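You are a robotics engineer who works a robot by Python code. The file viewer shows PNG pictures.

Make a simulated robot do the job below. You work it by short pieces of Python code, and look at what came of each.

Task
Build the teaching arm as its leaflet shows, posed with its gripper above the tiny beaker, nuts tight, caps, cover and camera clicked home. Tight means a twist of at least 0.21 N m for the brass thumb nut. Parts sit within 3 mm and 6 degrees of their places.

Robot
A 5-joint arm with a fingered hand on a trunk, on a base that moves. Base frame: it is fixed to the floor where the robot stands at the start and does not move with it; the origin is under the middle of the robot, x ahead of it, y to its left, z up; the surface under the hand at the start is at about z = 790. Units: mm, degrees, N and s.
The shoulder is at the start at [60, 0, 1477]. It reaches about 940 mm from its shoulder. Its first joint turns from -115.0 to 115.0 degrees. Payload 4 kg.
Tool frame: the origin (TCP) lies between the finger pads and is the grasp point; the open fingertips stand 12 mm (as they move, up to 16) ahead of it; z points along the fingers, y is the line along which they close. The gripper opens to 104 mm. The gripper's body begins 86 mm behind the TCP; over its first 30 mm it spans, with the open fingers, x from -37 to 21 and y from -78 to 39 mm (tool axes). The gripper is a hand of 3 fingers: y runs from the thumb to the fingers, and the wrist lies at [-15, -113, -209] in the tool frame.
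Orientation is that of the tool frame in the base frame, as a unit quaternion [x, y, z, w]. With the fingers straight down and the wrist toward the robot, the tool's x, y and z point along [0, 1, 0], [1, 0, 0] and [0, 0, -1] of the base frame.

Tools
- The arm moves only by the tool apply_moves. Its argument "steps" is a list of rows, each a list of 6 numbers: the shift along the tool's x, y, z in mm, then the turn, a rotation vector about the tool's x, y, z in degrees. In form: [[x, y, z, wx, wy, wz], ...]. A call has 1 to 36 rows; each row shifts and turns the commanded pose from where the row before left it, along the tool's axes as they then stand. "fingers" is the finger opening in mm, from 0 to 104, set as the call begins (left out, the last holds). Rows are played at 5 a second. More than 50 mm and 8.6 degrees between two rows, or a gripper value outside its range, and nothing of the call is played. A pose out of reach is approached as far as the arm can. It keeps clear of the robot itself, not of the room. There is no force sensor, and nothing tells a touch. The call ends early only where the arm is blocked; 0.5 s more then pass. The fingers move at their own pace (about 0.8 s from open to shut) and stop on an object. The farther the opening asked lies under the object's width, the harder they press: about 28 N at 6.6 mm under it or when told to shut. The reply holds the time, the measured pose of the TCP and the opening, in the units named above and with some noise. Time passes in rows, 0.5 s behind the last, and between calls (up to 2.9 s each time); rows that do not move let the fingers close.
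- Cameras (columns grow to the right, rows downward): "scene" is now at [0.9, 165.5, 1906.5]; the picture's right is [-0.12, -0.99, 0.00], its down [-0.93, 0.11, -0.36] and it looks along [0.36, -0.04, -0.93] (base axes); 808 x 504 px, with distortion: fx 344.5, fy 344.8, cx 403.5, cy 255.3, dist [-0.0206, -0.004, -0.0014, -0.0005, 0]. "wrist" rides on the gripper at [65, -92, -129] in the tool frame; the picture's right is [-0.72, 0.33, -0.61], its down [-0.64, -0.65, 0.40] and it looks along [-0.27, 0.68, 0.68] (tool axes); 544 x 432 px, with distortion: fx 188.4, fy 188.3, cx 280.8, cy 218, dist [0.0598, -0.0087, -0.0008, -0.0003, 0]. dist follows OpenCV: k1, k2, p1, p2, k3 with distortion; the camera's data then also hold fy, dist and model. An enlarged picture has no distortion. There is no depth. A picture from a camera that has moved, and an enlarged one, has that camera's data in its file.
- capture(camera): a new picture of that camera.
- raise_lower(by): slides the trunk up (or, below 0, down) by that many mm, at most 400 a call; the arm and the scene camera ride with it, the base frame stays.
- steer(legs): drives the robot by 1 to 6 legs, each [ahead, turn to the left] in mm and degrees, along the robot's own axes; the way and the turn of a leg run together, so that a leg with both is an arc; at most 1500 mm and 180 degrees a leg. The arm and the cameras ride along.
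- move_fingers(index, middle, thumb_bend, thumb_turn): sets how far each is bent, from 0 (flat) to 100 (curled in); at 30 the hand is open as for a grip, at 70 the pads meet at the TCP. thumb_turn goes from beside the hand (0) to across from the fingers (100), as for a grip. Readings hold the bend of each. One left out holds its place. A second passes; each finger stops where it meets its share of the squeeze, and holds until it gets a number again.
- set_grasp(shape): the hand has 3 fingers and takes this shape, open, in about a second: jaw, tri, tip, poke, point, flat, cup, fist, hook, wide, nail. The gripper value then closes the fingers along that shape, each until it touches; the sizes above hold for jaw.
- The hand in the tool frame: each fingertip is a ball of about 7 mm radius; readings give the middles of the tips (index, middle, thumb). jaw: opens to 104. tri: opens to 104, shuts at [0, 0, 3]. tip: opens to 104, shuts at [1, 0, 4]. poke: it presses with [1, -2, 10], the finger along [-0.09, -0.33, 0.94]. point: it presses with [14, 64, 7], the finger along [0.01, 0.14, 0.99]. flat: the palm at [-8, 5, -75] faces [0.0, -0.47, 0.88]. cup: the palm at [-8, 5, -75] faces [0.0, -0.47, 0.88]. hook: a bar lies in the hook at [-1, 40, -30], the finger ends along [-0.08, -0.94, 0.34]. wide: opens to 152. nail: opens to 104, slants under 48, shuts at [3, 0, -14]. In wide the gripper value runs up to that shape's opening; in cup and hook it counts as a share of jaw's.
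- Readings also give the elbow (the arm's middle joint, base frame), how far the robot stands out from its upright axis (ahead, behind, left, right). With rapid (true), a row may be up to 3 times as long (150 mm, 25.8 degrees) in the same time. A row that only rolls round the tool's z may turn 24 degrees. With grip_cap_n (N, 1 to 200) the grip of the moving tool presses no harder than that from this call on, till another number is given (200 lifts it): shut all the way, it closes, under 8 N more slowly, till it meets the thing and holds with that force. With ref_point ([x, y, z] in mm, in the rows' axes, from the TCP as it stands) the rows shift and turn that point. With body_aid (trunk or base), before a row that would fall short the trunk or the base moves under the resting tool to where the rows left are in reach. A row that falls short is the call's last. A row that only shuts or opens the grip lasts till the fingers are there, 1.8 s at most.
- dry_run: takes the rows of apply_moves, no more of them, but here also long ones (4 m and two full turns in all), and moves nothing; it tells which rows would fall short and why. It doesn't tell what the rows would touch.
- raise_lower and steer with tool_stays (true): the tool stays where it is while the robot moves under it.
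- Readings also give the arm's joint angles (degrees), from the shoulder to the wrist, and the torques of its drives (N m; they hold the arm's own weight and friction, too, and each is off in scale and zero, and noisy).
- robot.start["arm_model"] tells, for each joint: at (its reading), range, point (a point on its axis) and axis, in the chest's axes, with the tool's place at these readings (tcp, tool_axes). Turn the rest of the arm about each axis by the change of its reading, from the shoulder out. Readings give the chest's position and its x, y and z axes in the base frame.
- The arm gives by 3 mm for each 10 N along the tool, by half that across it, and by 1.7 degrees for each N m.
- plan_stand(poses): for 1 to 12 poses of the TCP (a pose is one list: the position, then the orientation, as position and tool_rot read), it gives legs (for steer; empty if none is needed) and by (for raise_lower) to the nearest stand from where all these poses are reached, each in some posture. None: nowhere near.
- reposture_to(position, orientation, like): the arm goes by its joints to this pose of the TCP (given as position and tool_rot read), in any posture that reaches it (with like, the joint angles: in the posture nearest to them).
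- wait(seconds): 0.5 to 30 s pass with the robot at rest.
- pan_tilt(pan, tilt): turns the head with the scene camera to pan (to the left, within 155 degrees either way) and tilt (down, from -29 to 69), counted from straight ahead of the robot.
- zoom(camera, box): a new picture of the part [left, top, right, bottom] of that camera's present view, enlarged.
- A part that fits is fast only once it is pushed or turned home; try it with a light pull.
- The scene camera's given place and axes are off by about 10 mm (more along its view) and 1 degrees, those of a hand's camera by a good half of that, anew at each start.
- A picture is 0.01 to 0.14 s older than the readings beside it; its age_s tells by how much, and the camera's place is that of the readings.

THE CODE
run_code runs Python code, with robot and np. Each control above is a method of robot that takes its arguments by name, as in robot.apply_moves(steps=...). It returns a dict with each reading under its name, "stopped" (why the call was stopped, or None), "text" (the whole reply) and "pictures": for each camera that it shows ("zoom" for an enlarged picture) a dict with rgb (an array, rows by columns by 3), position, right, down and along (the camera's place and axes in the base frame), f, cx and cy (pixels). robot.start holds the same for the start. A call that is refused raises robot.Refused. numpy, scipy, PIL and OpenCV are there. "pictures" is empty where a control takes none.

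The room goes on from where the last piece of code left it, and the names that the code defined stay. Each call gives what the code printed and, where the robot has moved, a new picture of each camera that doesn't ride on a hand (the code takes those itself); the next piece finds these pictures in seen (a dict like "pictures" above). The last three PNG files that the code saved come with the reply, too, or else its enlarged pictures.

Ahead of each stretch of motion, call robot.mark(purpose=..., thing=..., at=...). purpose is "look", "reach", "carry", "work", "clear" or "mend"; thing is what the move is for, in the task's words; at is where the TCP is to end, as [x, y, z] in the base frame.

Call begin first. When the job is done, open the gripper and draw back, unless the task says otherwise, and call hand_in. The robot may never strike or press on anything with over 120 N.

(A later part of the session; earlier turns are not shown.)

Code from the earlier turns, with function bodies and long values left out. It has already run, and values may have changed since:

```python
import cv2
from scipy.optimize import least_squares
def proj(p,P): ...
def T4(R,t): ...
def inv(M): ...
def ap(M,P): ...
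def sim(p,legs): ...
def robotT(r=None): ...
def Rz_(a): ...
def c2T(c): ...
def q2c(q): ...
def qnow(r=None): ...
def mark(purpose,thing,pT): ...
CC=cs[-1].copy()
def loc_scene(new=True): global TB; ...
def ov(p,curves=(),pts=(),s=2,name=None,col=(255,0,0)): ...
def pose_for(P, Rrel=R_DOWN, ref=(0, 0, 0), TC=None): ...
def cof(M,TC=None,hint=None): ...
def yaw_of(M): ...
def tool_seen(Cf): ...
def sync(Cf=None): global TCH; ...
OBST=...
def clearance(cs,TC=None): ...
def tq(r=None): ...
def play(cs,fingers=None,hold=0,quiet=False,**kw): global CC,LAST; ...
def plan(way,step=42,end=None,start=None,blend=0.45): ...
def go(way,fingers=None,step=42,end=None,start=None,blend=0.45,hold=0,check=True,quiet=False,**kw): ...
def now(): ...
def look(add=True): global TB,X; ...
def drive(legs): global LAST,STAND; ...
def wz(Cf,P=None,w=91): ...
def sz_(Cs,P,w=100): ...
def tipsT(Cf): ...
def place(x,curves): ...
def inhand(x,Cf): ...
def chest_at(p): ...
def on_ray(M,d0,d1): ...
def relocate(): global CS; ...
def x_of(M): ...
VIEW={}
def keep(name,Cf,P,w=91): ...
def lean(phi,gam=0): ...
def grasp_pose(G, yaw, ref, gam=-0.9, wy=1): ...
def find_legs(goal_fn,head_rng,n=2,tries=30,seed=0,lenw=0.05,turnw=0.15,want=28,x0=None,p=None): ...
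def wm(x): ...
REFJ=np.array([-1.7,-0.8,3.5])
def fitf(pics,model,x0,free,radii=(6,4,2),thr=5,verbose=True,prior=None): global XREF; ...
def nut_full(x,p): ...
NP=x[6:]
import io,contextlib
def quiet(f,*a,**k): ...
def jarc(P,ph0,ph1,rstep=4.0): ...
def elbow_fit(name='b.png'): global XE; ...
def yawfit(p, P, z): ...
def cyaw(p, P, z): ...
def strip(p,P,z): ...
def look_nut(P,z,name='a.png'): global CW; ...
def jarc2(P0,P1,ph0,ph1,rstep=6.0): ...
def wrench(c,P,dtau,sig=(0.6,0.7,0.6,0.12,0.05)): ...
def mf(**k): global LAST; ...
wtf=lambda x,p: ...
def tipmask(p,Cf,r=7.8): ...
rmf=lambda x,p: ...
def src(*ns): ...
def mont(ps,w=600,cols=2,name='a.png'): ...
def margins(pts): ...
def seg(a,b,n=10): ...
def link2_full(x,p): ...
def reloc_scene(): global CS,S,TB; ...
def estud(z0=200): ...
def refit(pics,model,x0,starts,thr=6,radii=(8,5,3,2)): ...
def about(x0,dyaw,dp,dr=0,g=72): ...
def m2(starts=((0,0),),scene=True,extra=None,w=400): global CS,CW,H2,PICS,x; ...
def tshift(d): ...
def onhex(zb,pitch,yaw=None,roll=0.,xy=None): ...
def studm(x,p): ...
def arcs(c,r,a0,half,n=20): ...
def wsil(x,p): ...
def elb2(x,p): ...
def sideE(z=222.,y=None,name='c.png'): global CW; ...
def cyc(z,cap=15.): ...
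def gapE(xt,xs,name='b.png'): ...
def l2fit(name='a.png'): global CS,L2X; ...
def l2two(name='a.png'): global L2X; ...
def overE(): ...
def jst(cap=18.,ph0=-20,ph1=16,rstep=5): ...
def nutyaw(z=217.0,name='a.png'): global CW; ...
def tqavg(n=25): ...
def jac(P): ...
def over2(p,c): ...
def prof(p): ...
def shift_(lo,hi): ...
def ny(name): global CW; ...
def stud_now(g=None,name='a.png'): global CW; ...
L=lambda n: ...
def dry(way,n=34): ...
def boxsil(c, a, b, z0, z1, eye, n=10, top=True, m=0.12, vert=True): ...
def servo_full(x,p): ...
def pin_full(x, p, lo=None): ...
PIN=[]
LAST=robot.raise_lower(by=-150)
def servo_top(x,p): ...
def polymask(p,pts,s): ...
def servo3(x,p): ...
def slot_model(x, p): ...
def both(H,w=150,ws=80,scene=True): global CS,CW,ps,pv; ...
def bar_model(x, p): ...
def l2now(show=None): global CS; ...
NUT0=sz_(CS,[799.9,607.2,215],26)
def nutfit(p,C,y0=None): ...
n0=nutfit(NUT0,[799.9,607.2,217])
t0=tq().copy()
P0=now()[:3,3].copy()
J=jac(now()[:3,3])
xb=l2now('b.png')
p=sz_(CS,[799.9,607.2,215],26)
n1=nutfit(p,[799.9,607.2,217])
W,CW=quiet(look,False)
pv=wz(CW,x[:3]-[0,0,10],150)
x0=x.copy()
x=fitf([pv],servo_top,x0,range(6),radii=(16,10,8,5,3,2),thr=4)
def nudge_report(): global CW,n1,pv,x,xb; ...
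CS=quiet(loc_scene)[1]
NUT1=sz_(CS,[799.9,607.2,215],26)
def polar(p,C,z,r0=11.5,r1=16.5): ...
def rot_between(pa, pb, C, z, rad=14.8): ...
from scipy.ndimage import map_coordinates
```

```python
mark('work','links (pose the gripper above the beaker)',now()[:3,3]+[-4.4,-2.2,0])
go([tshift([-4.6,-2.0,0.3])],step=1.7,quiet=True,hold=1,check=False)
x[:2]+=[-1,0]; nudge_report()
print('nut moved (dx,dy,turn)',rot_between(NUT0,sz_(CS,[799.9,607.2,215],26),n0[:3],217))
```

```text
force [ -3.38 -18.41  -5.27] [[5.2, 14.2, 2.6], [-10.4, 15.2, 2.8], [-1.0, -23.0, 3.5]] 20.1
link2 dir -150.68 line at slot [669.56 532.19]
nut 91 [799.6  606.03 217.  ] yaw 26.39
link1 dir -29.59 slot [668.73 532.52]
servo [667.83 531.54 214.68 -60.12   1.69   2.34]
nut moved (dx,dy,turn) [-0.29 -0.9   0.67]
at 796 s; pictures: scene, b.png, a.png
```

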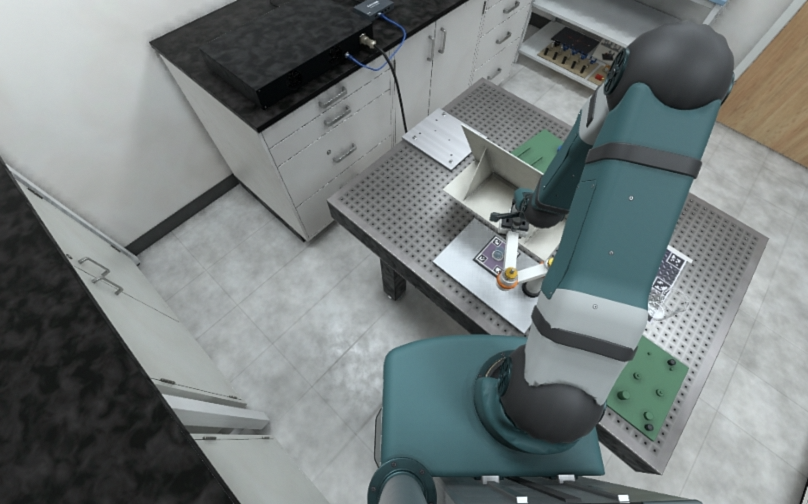

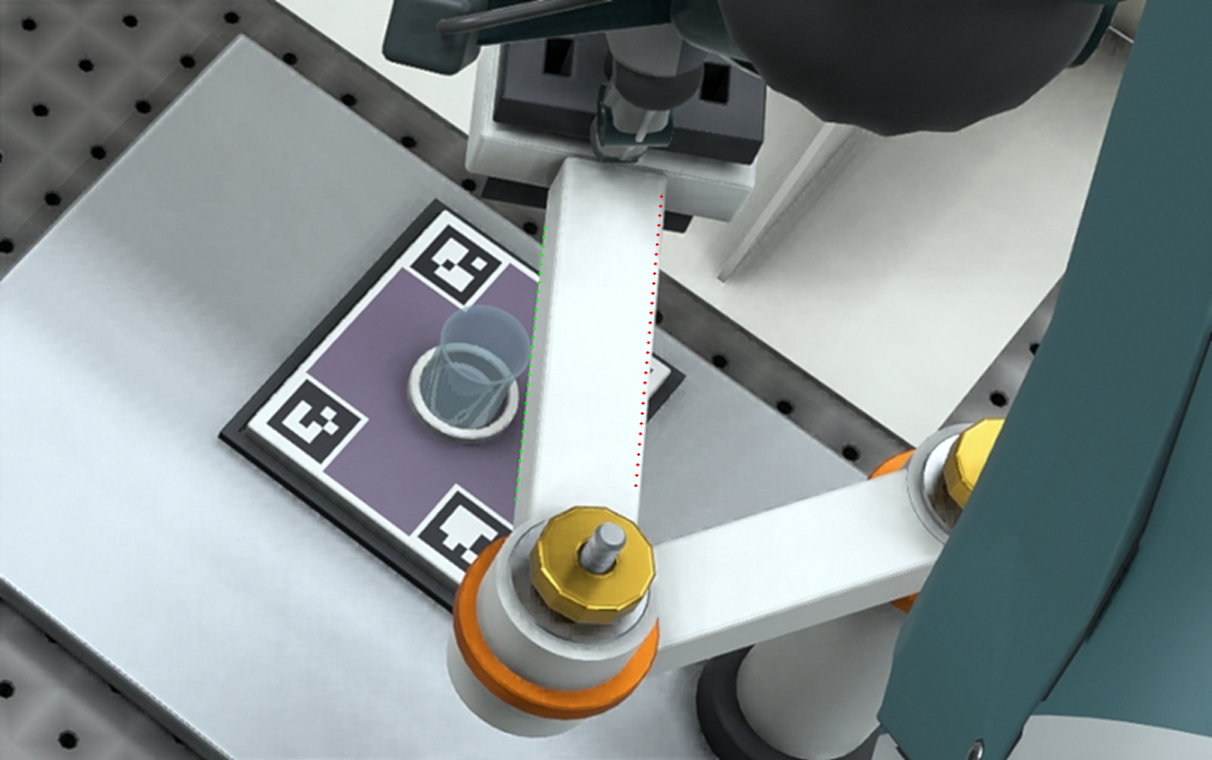

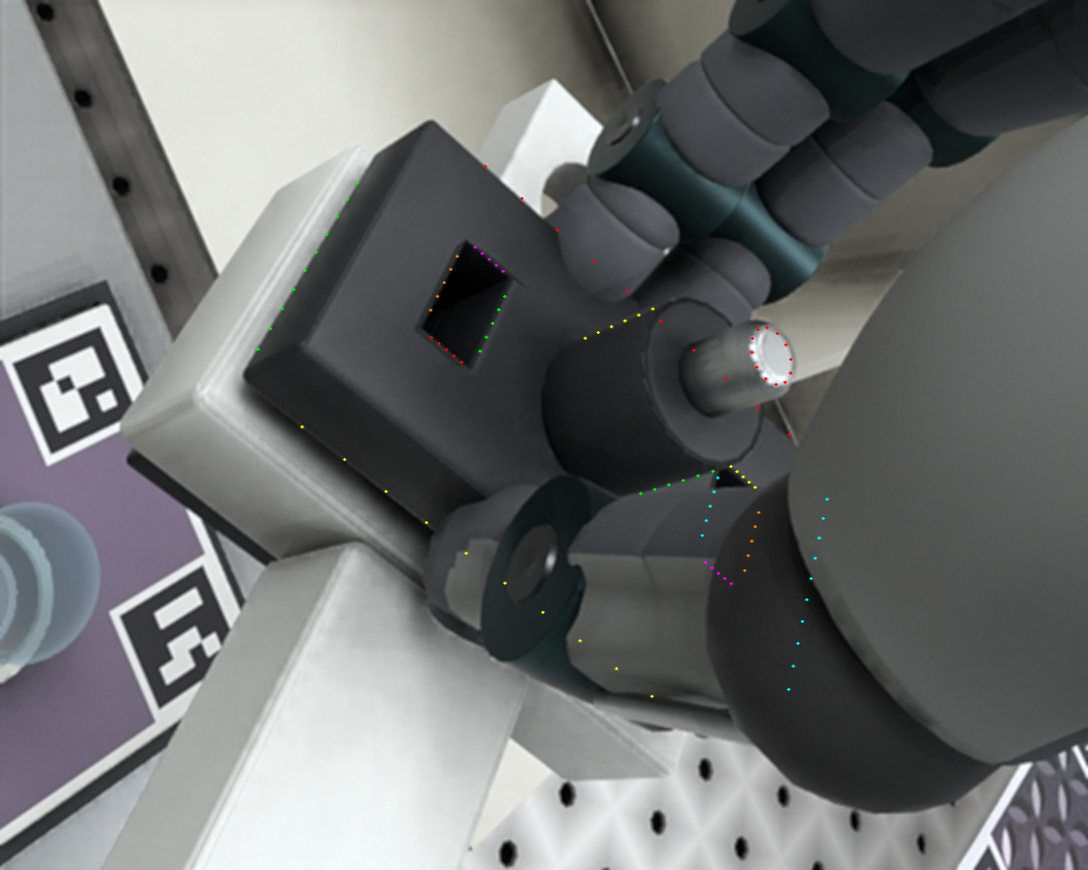

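```python
mark('clear','servo',now()[:3,3]+[6,8,70])
a=tshift([3.5,4.5,0]); b=tshift([6,8,0.5]); c=tshift([6,8,20]); 
play([CC,cof(a),cof(b)],quiet=True) if False else None
cs=[CC,cof(a),cof(b),cof(tshift([6,8,6])),cof(c),cof(tshift([6,8,45])),cof(tshift([6,8,70]))]
play(cs,fingers=56)
W,CW=quiet(look); x0=x.copy(); x0[:6]=[668.5,533,212.3,-60.7,0,0]
pv=wz(CW,x0[:3],110); pv['mask']=tipmask(pv,CW); CS=quiet(loc_scene)[1]; ps=sz_(CS,x0[:3],70); ps['mask']=tipmask(ps,CW,9)
x=fitf([pv,ps],servo_top,x0,range(6),radii=(14,10,8,5,3,2),thr=4); ov(pv,servo_top(x,pv),name='a.png'); ov(ps,servo_top(x,ps),s=1.5,name='c.png')
xb=l2now(); p=sz_(CS,[799.9,607.2,215],26); n1=nutfit(p,[799.9,607.2,217]); print('link1 dir %.2f'%np.degrees(np.arctan2(n1[1]-670.4,n1[0]-686.25)),'nut moved',rot_between(NUT0,p,n0[:3],217))
```

```text
t 797.9 rows 6 gap 55.9 dq [-0.22 -2.19  0.7   2.29 -0.22] tq [-0.19 -9.6  -3.36 -0.65  0.08] tips [[5.7, 34.8, 4.0], [-11.3, 34.3, 4.1], [-0.5, -36.4, 2.7]]
fit [668.44 534.08 212.57 -61.49  -0.2    0.28  69.57  32.65  12.51  21.01   7.18  12.78  25.09   2.88  57.52  21.73  55.89   8.82  15.  ] inl 155 / 208 sd [0.1  0.02 0.16 0.1  0.13 0.14]
link2 dir -152.14 line at slot [667.73 534.98]
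nut 99 [799.34 606.03 217.  ] yaw 26.39
link1 dir -29.65 nut moved [-0.62 -0.96  0.84]
at 798 s; pictures: scene, a.png, c.png
```

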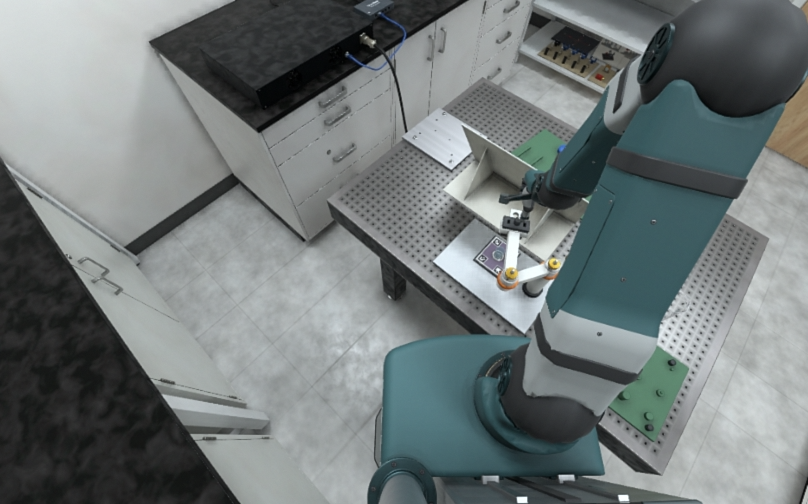

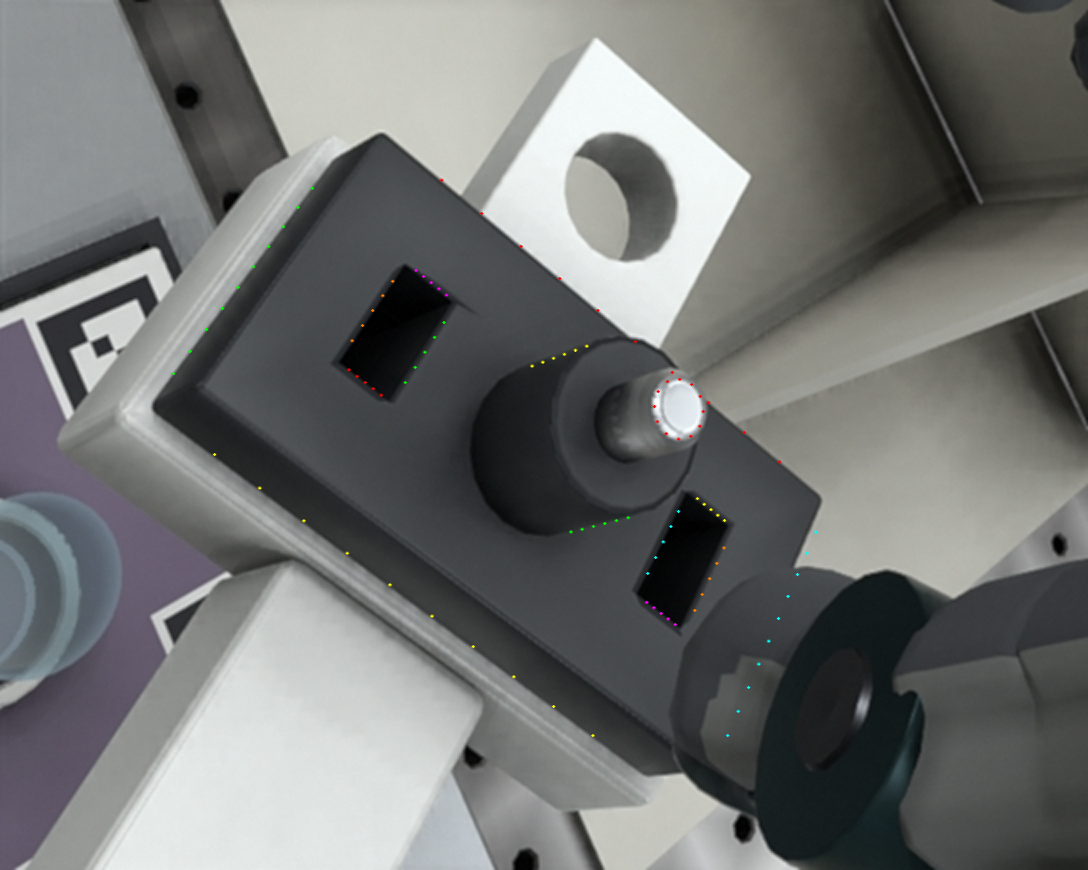

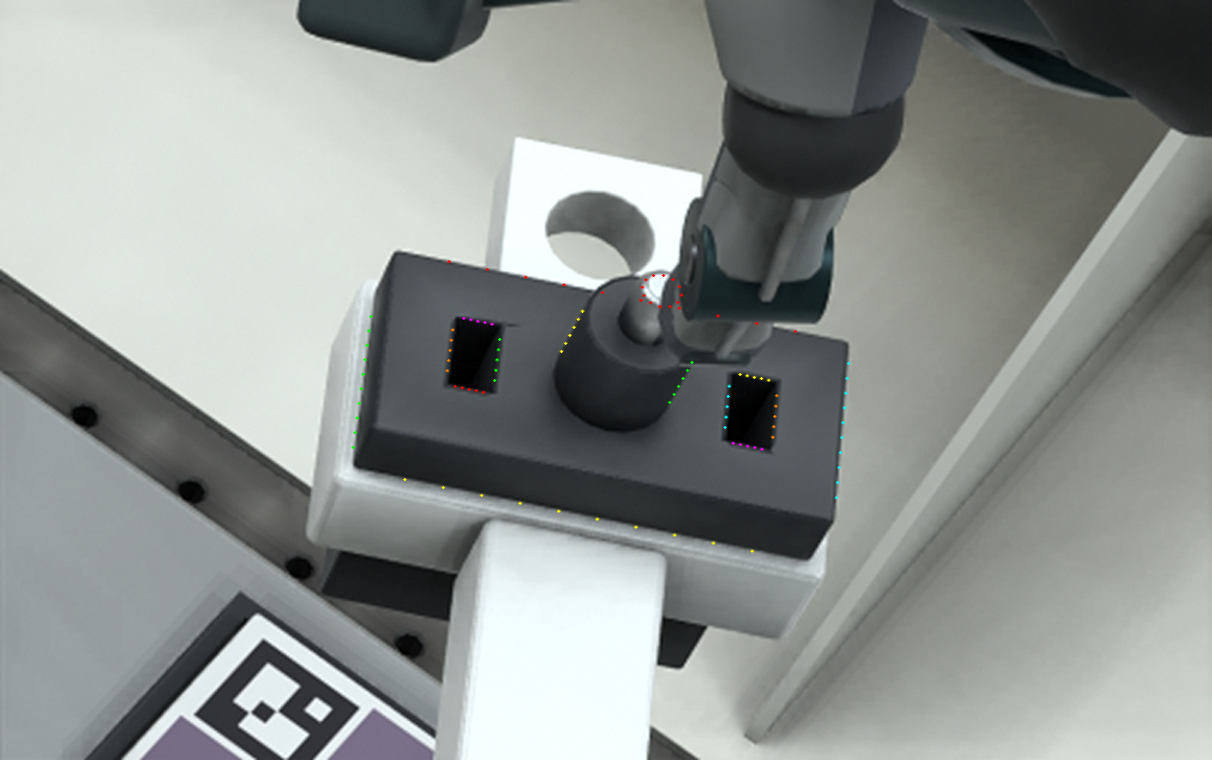

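```python
SVP=x.copy(); VIEW['servoIn']=[pv,ps]
def holes(S): return place(S[:6],[[[21.0,0,0],[-21.0,0,0]]])[0]
print(holes(SVP))
g=np.array([(a,b,c) for a in np.linspace(-35,35,8) for b in (-16,0,16) for c in (0,-56)]+[(0,0,15),(0,0,25)]); OBST['servo']=place(SVP[:6],[g])[0]
def pin_plan(P,hole,pN):
    TCn=chest_at(pN); G=np.r_[P[:2],P[2]-6.5]
    s=least_squares(lambda v:[(yaw_of(pose_for(G,lean(v[0],-0.9),REFJ,TCn))-171.8+180)%360-180],[0.]); Mg=pose_for(G,lean(s.x[0],-0.9),REFJ,TCn); c=cof(Mg,TCn)
    H=inv(Mg)@T4(Rz_(-98.2),P[:3]); Mq=T4(Rz_(SVP[3]-90),hole+[0,0,128])@inv(H)
    print('lean %.1f'%s.x[0],'pick c',c,'reach %.0f'%np.hypot(c[1],c[2]))
    l=find_legs(on_ray(Mq,450,640),(90,135),n=2,want=22,p=pN,tries=14); pq=sim(pN,l)[-1]; cq=cof(Mq,chest_at(pq)); print('place c',cq); return Mg,cq,l
lA=find_legs(lambda sh,h:[max(0,sh[0]-868),max(0,605-sh[1])],(160,190),n=2,want=24,tries=14); pN=sim(robotT(),lA)[-1]
for P in PIN:
    for h in holes(SVP): pin_plan(P,h,pN)
```

```text
[[678.46 515.63 212.47]
 [658.41 552.53 212.67]]
legs [[157.4, 5.1], [105.4, -37.3]] ({'leg': 23, 'column': 76, 'bench': 153}, array([ 927.11,  620.13, -169.95])) miss [0.03 0.  ]
lean 8.6 pick c [  -7.27  618.19 -212.98  141.27   13.79] reach 654
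legs [[-340.5, -102.4], [-494.0, 2.3]] ({'leg': 20, 'column': 105, 'bench': 18}, array([1140.31,  -69.09, -270.08])) miss [-0.75  0.  ]
place c [ 39.64 576.3   -7.4  141.27  13.85]
lean 8.6 pick c [  -7.27  618.19 -212.98  141.27   13.79] reach 654
legs [[-320.2, -99.9], [-500.4, -0.3]] ({'leg': 21, 'column': 103, 'bench': 26}, array([1142.98,  -60.63, -270.11])) miss [-0.22  0.  ]
place c [ 39.62 612.71  -7.2  141.27  13.81]
lean 5.1 pick c [ -11.63  610.8  -210.44  141.8     8.3 ] reach 646
legs [[-725.5, -145.2], [-298.5, 90.5]] ({'leg': 11, 'column': 73, 'bench': -1}, array([1179.69, -133.12, -224.59])) miss [-7.16  0.3 ]
place c [ -9.64 641.05  -5.07 141.8    8.8 ]
lean 5.1 pick c [ -11.63  610.8  -210.44  141.8     8.3 ] reach 646
legs [[-751.5, -148.4], [-248.9, 92.3]] ({'leg': 7, 'column': 64, 'bench': 6}, array([1162.37, -105.04, -226.01])) miss [-5.77  2.87]
place c [ -8.35 649.58  -4.87 141.8    8.7 ]
at 798 s; pictures: none, as the robot has not moved
```

```python
def pin_plan(P,hole,pN,n=3,tries=8,x0=None,hr=(88,140)):
    TCn=chest_at(pN); G=np.r_[P[:2],P[2]-6.5]
    s=least_squares(lambda v:[(yaw_of(pose_for(G,lean(v[0],-0.9),REFJ,TCn))-171.8+180)%360-180],[0.]); Mg=pose_for(G,lean(s.x[0],-0.9),REFJ,TCn); c=cof(Mg,TCn)
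    H=inv(Mg)@T4(Rz_(-98.2),P[:3]); Mq=T4(Rz_(SVP[3]-90),hole+[0,0,128])@inv(H)
    print('lean %.1f'%s.x[0],'pick c',c,'reach %.0f'%np.hypot(c[1],c[2]))
    l=find_legs(on_ray(Mq,450,640),hr,n=n,want=22,p=pN,tries=tries,x0=x0); pq=sim(pN,l)[-1]; cq=cof(Mq,chest_at(pq)); print('place c',cq); return Mg,cq,l
hs=holes(SVP)
for pN in ([925,620,160],[930,622,175]):
    print(pN,[m.round() for m in margins(np.array([pN],float))])
    for P,h in ((PIN[0],hs[1]),(PIN[1],hs[0])): pin_plan(P,h,np.array(pN,float),n=2,x0=[[-450,-65],[-300,5]],tries=5)
lA=find_legs(lambda sh,h:[max(0,sh[0]-870),max(0,628-sh[1])],(158,176),n=2,want=23,tries=14)
```

```text
[925, 620, 160] [array([23.]), array([50.]), array([352.])]
lean 10.4 pick c [  25.02  619.52 -214.53  140.89   16.64] reach 656
legs [[-345.4, -63.2], [-382.3, -8.8]] ({'leg': 21, 'column': 58, 'bench': 61}, array([1144.39,  -18.76,   87.93])) miss [-0.17  0.  ]
place c [ 43.82 581.85  -8.74 140.89  16.66]
lean 6.9 pick c [  20.7   610.29 -211.56  141.56   11.17] reach 646
legs [[-592.4, -89.3], [-275.4, 56.1]] ({'leg': 18, 'column': 66, 'bench': 17}, array([1194.15, -124.21,  126.84])) miss [-0.93  0.27]
place c [  0.66 640.91  -6.19 141.56  11.24]
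[930, 622, 175] [array([23.]), array([90.]), array([347.])]
lean 9.6 pick c [   9.05  620.7  -213.83  141.07   15.4 ] reach 656
legs [[-323.9, -81.9], [-442.2, -5.1]] ({'leg': 21, 'column': 97, 'bench': 47}, array([1140.31,  -33.5 ,   87.94])) miss [-0.18  0.  ]
place c [ 42.84 590.86  -8.04 141.07  15.42]
lean 6.1 pick c [   4.72  612.26 -211.05  141.67    9.94] reach 648
legs [[-686.2, -121.0], [-254.1, 86.0]] ({'leg': 19, 'column': 79, 'bench': 16}, array([1193.09, -121.83,  140.05])) miss [-1.61  0.1 ]
place c [-13.47 640.33  -5.68 141.67  10.05]
legs [[181.8, 5.4], [79.2, -51.6]] ({'leg': 21, 'column': 61, 'bench': 154}, array([ 929.93,  623.74, -183.97])) miss [0.07 0.11]
at 798 s; pictures: none, as the robot has not moved
```

```python
P=PIN[0].copy(); P[3:6]=[-98.3,0,0]; Gp=np.r_[P[:2],P[2]-6.5]
mark('reach','finger pin 1',Gp)
go([tshift([0,0,42])],step=30,quiet=True)
drive(lA); quiet(relocate); print(robotT(),now()[:3,3])
Mh=grasp_pose(Gp+[0,0,40],171.8,REFJ); ch=cof(Mh); mid=ch+[-3,-70,105,0,0]; mid[3:]=(CC[3:]+2*ch[3:])/3
print(CC,ch,(TCH@c2T(mid))[:3,3]); print(clearance(plan([mid,ch],step=48,end=20)))
```

```text
t 802.8 None {} [928.89 622.06 176.09]
Traceback (most recent call last):
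  File "code142", line 14, in quiet
    with contextlib.redirect_stdout(b): r=f(*a,**k)
                                          ~^^^^^^^^
  File "code43", line 6, in relocate
    S,CS=loc_scene(); OBS.append(('scene',Cof(S),CS,STAND)); calibrate(False)
         ~~~~~~~~~^^
  File "code23", line 9, in loc_scene
    tl=scene_tiles(p,C,pts=((700,250),(750,780),(400,850),(100,900),(150,200),(450,1100),(800,1100),(50,500),(450,100))); rs=grid_rays(tl,C); C1,sc,sh=coarse(rs,C)
                                                                                                                             ~~~~~~~~~^^^^^^
  File "code15", line 9, in grid_rays
    h=holes(t,t['f']/dep)
TypeError: holes() takes 1 positional argument but 2 were given
at 803 s; pictures: scene, 3926_zoom.png, 3927_zoom.png, 3928_zoom.png
```

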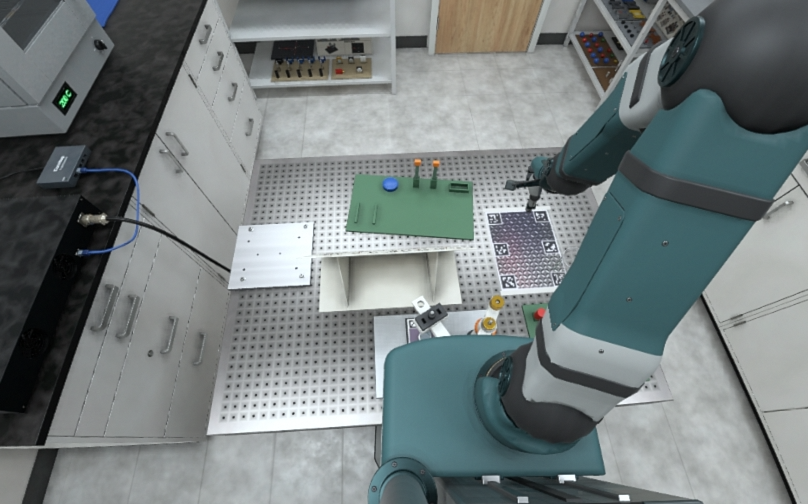

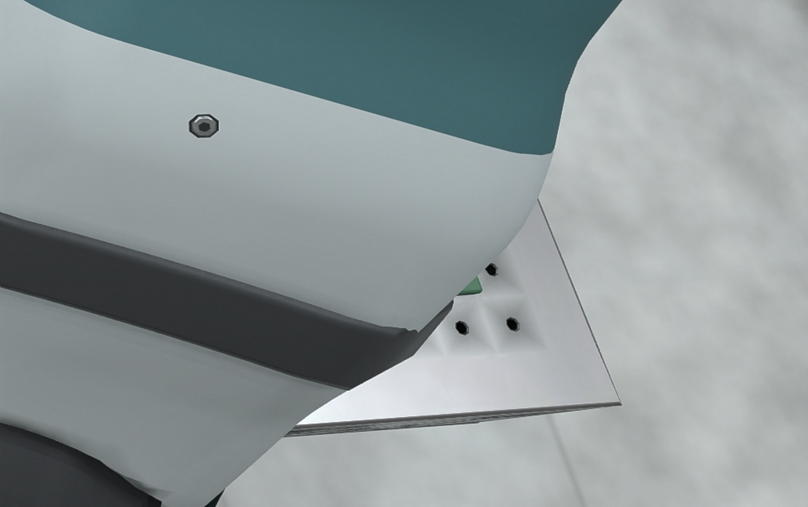

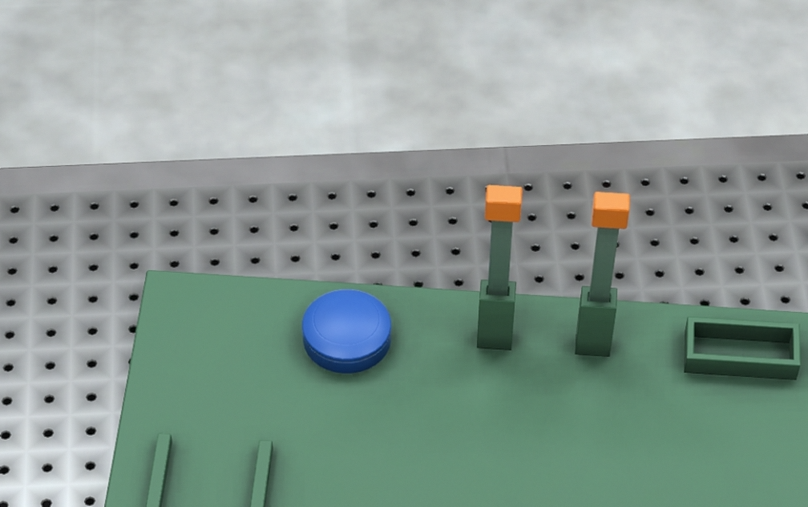

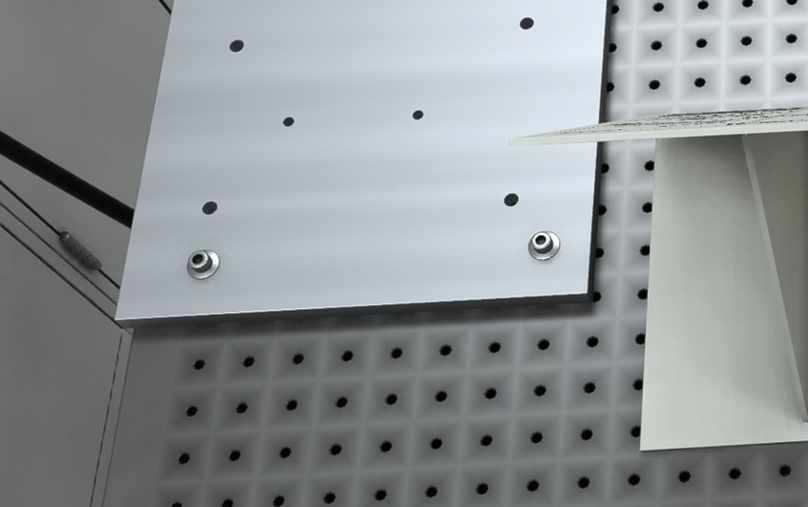

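```python
sv_holes=holes
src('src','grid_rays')
import linecache
hits=[k for k in linecache.cache if str(k).startswith('code') and any(l.startswith('def holes(') for l in linecache.getlines(k))]
print(hits)
for k in hits[:-1]:
    L=linecache.getlines(k); i=[j for j,l in enumerate(L) if l.startswith('def holes(')][0]; j=i+1
    while j<len(L) and L[j][:1] in ' \n': j+=1
    print(k); print(''.join(L[i:j]))
```

```text
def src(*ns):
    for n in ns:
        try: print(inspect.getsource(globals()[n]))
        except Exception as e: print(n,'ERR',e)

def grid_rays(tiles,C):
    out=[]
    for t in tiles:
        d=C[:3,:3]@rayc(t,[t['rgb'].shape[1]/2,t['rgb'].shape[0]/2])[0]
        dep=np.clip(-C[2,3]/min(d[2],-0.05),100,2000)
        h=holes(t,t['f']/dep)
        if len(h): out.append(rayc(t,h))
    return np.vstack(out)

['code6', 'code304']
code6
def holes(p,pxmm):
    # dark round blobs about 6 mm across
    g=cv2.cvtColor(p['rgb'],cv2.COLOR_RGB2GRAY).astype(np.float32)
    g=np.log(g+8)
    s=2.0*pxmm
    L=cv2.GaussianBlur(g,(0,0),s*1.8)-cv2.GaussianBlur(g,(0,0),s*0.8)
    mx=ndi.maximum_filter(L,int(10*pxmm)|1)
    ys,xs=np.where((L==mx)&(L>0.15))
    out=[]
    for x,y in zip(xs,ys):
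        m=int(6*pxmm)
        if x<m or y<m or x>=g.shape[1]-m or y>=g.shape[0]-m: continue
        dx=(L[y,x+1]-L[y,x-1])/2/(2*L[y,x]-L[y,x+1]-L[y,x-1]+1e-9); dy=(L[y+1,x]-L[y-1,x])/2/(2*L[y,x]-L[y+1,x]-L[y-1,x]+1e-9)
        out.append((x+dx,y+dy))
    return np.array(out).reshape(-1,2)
at 803 s; pictures: none, as the robot has not moved
```

```python
L=linecache.getlines('code6'); i=[j for j,l in enumerate(L) if l.startswith('def holes(')][0]; j=i+1
while j<len(L) and L[j][:1] in ' \n': j+=1
exec(''.join(L[i:j]))
import re,collections
D=collections.defaultdict(list)
for k in linecache.cache:
    if str(k).startswith('code') and k[4:].isdigit():
        for l in linecache.getlines(k):
            m=re.match(r'def (\w+)\(',l)
            if m: D[m.group(1)].append(int(k[4:]))
print('redefined lately',{n:v for n,v in D.items() if min(v)<275 and max(v)>=275},'no longer functions',[n for n in D if not callable(globals().get(n))])
print(sorted(D))
quiet(relocate); print(robotT(),now()[:3,3])
Mh=grasp_pose(Gp+[0,0,40],171.8,REFJ); ch=cof(Mh); mid=ch+[-3,-70,105,0,0]; mid[3:]=(CC[3:]+2*ch[3:])/3
print(CC,ch,(TCH@c2T(mid))[:3,3]); print(clearance(plan([mid,ch],step=48,end=20)))
ps=sz_(CS,[134,580,90],75); VIEW['pinsS'].append(ps); ov(ps,pin_full(PIN[0],ps)+pin_full(PIN[1],ps),s=1.5,name='a.png')
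```

```text
redefined lately {'holes': [6, 304], 'both': [145, 151, 155, 294]} no longer functions []
['Cof', 'Kof', 'Rx_', 'Ry_', 'Rz_', 'T2c', 'T2v', 'T4', 'Tchest', 'Tpose', 'Z', 'about', 'ap', 'arc', 'arcs', 'asc', 'at_', 'back', 'ball', 'bar_model', 'base_check', 'beaker_curves', 'big', 'both', 'box', 'boxsil', 'brief', 'c2T', 'c2q', 'calibrate', 'camR', 'capsules', 'chest_at', 'circ3', 'clearance', 'coarse', 'cof', 'cyaw', 'cyc', 'cyl_model', 'cyl_sil', 'cylfit', 'dense', 'dia', 'disc_model', 'drawgrid', 'drive', 'dry', 'edgecheck', 'edgefit', 'elb2', 'elbow_fit', 'elbow_model', 'estud', 'eye_of', 'find_legs', 'fitf', 'fixed_len', 'fixrot', 'fk', 'fl', 'flat', 'foot', 'frame_curves', 'frozen', 'gapE', 'go', 'grasp_pose', 'grid_rays', 'gridfit', 'grip', 'held', 'held_clear', 'hexp', 'holes', 'holes_rect', 'inhand', 'inv', 'jac', 'jarc', 'jarc2', 'jpose', 'jst', 'jstroke', 'keep', 'l2fit', 'l2now', 'l2two', 'leafpts', 'lean', 'legs_to', 'lf_pt', 'link1_curves', 'link1_full', 'link2_full', 'loc_scene', 'loc_wrist', 'look', 'look_nut', 'm2', 'margins', 'mark', 'meas', 'meas_link', 'measure', 'mf', 'mont', 'ngon', 'now', 'npose', 'nudge_report', 'nut_full', 'nut_stud', 'nutfit', 'nutlook', 'nutm', 'nutyaw', 'ny', 'obj_pose', 'on_ray', 'on_table', 'onhex', 'onleaf', 'onz', 'ov', 'over2', 'overE', 'pin_full', 'pin_plan', 'place', 'plan', 'planar', 'plate_curves', 'play', 'polar', 'poly', 'polymask', 'pose_for', 'post_curves', 'prof', 'proj', 'q2c', 'qnow', 'quiet', 'ray_of', 'rayc', 'rect', 'rect_leaf', 'refit', 'reloc_scene', 'relocate', 'rescale', 'ring_curves', 'ring_full', 'robotT', 'rot_between', 'rows_of', 'sample', 'save', 'scene_tiles', 'seg', 'servo3', 'servo_full', 'servo_top', 'setT', 'shape', 'shift', 'shift_', 'show', 'side', 'sideE', 'side_of', 'sim', 'slot_model',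 'solve_legs', 'solve_pose', 'src', 'stand_for', 'strip', 'stroke', 'stud_now', 'studm', 'sync', 'sz_', 'tipclear', 'tipmask', 'tipsT', 'tool_seen', 'tq', 'tqavg', 'tri', 'tshift', 'u', 'up', 'v2T', 'vert', 'vscan', 'within', 'wm', 'wrench', 'wsil', 'wz', 'x_of', 'yaw_of', 'yawfit', 'yawscan', 'zm']
robot [928.06 622.02 176.08] res [[ 0.01  0.03 -0.02 -1.13  0.61 -0.18]
 [ 0.07 -0.02  0.03  0.45 -0.1   0.01]]
[928.06 622.02 176.08] [427.61 781.03 325.44]
lean 9.5
[-16.92 352.63 -14.6  141.5   -4.48] [   7.8   622.32 -172.69  141.09   15.19] [197.99 594.44 275.26]
{'pins': (77, 'palm')}
at 803 s; pictures: a.png
```

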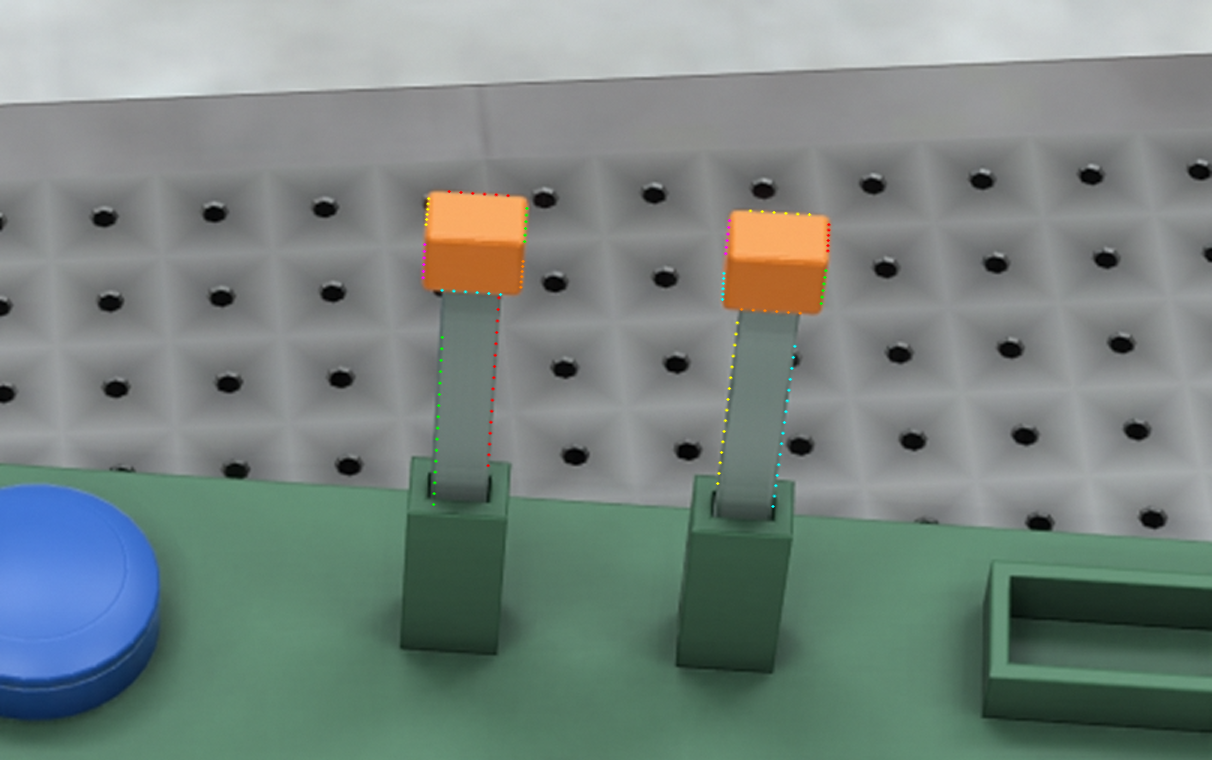

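```python
VIEW['coverS']=[sz_(CS,[124.2,462,18],45)]
go([mid,ch],fingers=30,step=48,end=20)
W,CW=look(); pv=wz(CW,P[:3]-[0,0,25],120); pv['mask']=tipmask(pv,CW)
x0=P.copy(); x0[6:11]=[19.5,11.6,15.3,11.8,5.8]
xp=fitf([pv,VIEW['pins'][1]]+VIEW['pinsS'],pin_full,x0,range(11),radii=(6,4,2),prior=[5,5,5,5,3,3,3,3,3,2,1,1]); ov(pv,pin_full(xp,pv),name='a.png'); keep('cover',CW,[124.2,462,18],90);
```

```text
clear {'pins': (77, 'palm')}
t 805.3 rows 10 gap 29.7 dq [-0.5  -2.09  2.76  0.34  0.31] tq [ -0.2  -16.52  -5.89  -0.76   0.11] tips [[5.9, 22.1, 3.6], [-11.5, 22.7, 4.1], [-0.2, -22.6, 2.9]]
grid 193 of 234 rms mm 0.17
shift [-1.34  1.49] score 1.65 cam moved by [-1.2   1.6  -0.01] [-0.01  0.01  0.03] span [  0.  177.8] [ 203.2 1143. ]
sync shift [ 8.53 -4.    6.98] rot [ 0.03 -1.01  0.33]
fit [129.26 551.75 134.27 -97.82  -0.23  -0.06  19.7   12.21  14.92  12.06   4.3   78.  ] inl 247 / 272 sd [0.11 0.03 0.15 0.24 0.14 0.04 0.04 0.19 0.23 0.06 0.19]
at 805 s; pictures: scene, a.png
```

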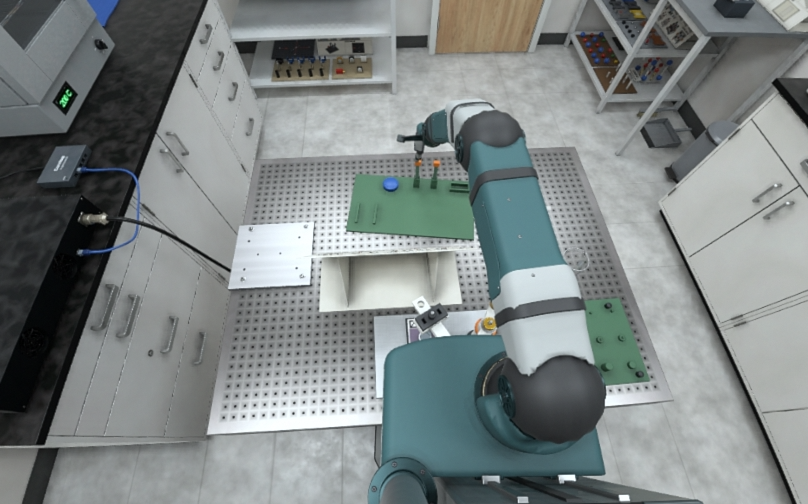

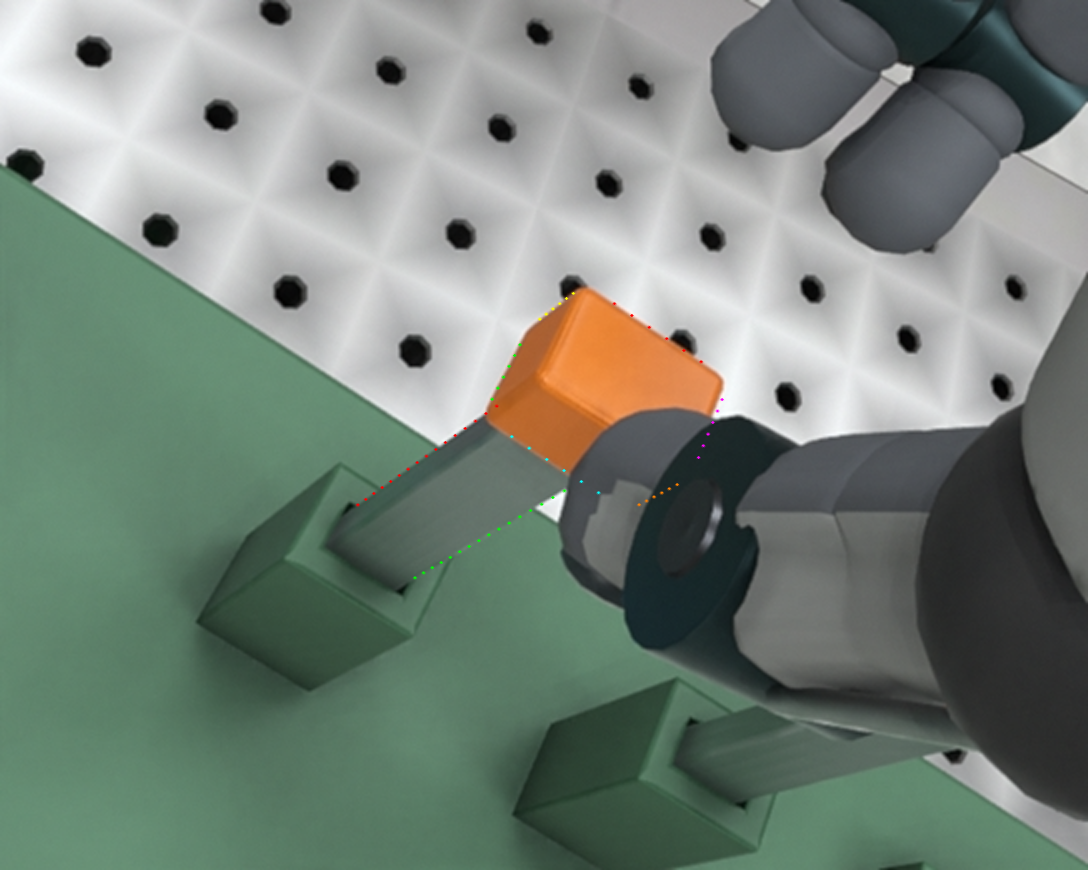

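```python
CC=q2c(qnow()); sync(CW)
REFP=np.array([-2.0,-0.6,3.5]); Gp=np.r_[xp[:2],xp[2]-7.0]
Mg=grasp_pose(Gp,172.1,REFP); print(CC,cof(Mg))
mark('reach','finger pin 1',Gp)
go([Mg],step=16,end=6)
W,CW=look(False); print('tips',tipsT(CW)); print('ref',ap(tool_seen(CW),REFP)-Gp,yaw_of(tool_seen(CW)))
pv=wz(CW,P[:3]-[0,0,15],120); ov(pv,pin_full(xp,pv),name='a.png')
```

```text
sync shift [ 0.03  1.99 -0.07] rot [0.15 0.   0.08]
lean 9.5
[   8.3   617.95 -163.57  142.1    15.5 ] [   8.08  618.16 -205.01  141.09   15.2 ]
clear {'pins': (37, 'palm')}
t 806.5 rows 4 gap 29.7 dq [ 0.08  0.44 -0.43 -0.2  -0.  ] tq [ -0.07 -16.85  -5.53  -0.84   0.08] tips [[5.9, 22.1, 3.6], [-11.5, 22.7, 4.1], [-0.2, -22.6, 2.9]]
grid 168 of 204 rms mm 0.18
shift [-0.02  1.37] score 1.58 cam moved by [-0.28  0.53  0.59] [ 0.04 -0.11 -0.01] span [ -0.  228.6] [ 203.2 1143. ]
sync shift [-0.95  2.7  -1.95] rot [0.13 0.21 0.01]
tips [[104.64 547.84 126.93]
 [106.33 564.85 123.61]
 [149.74 547.77 125.75]]
ref [-1.09  0.71 -1.98] 172.1079048387368
at 806 s; pictures: scene, a.png
```

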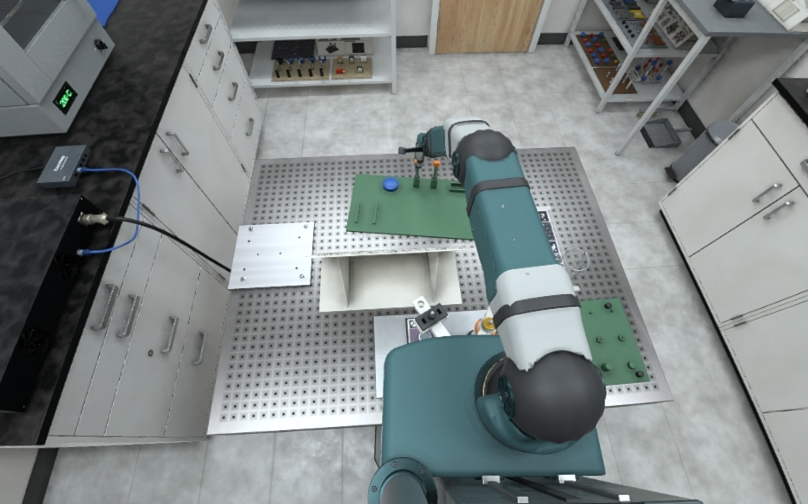

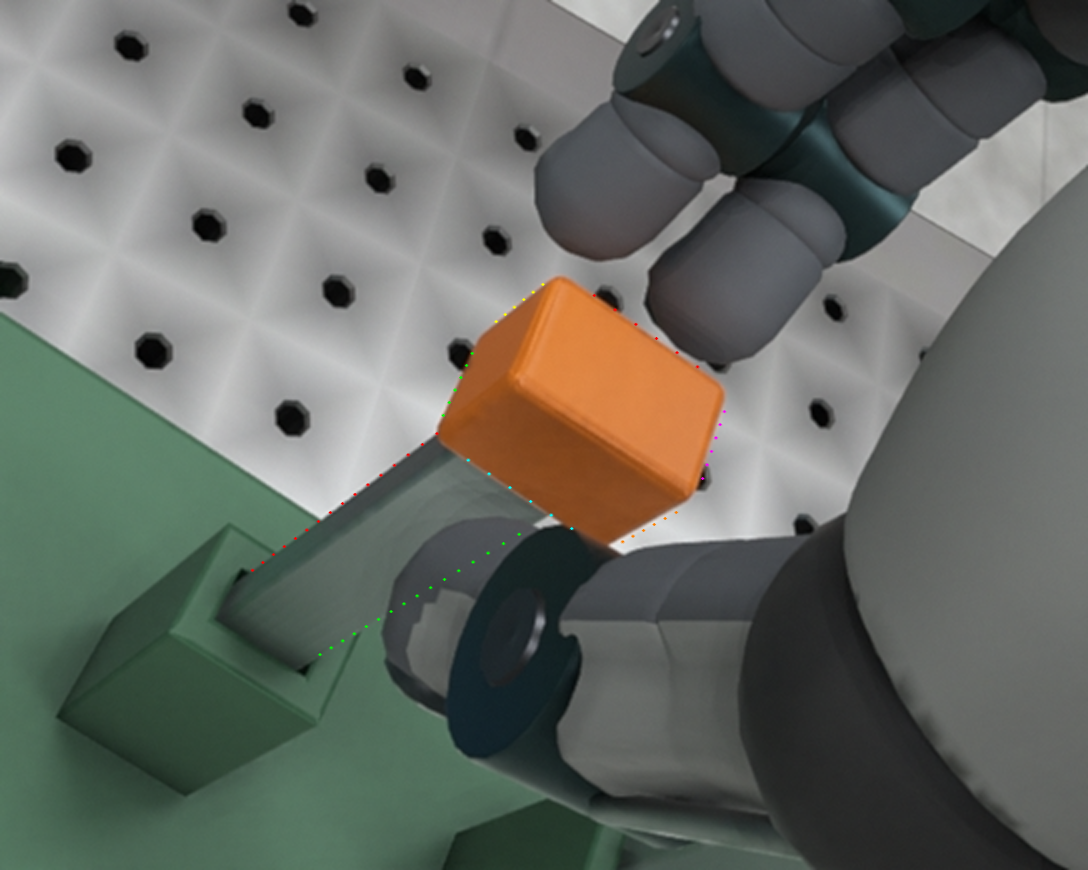

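```python
play([CC,cof(tshift(Gp-ap(tool_seen(CW),REFP)))],fingers=0,hold=4,grip_cap_n=8.0)
W,CW=look(False); print('tips',tipsT(CW))
pv=wz(CW,P[:3]-[0,0,15],120); pv['mask']=tipmask(pv,CW); CS=quiet(loc_scene)[1]; ps=sz_(CS,P[:3]-[0,0,35],50); ps['mask']=tipmask(ps,CW,9)
x=fitf([pv,ps],pin_full,xp,range(6),radii=(8,5,3,2),thr=4,prior=[3,3,1,3,1,1,1,1,1,1,1,1]); ov(pv,pin_full(x,pv),name='a.png'); ov(ps,pin_full(x,ps),s=1.5,name='b.png'); Hp=inhand(x,CW); print(x_of(Hp))
```

```text
t 807.9 rows 5 gap 10.0 dq [ 0.14  0.44 -0.45 -0.29 -0.  ] tq [ -0.13 -16.4   -5.89  -0.84   0.11] tips [[6.5, 10.3, 4.1], [-10.3, 8.9, 3.7], [0.4, -14.9, 2.6]]
grid 172 of 210 rms mm 0.19
shift [-0.56  0.21] score 1.57 cam moved by [ 0.54 -0.59  0.87] [0.   0.04 0.06] span [  0.  203.2] [ 203.2 1143. ]
sync shift [-0.95  3.33 -1.89] rot [ 0.12  0.26 -0.04]
tips [[117.32 545.46 128.36]
 [120.94 561.75 125.98]
 [143.15 548.2  128.32]]
fit [130.72 551.5  134.3  -98.65  -0.8   -0.08  19.7   12.21  14.92  12.06   4.3   78.  ] inl 57 / 136 sd [0.25 0.12 0.29 0.55 0.28 0.1 ]
[  -0.21   -2.02   -3.29 -179.18   -0.25 -170.66]
at 808 s; pictures: scene, a.png, b.png
```

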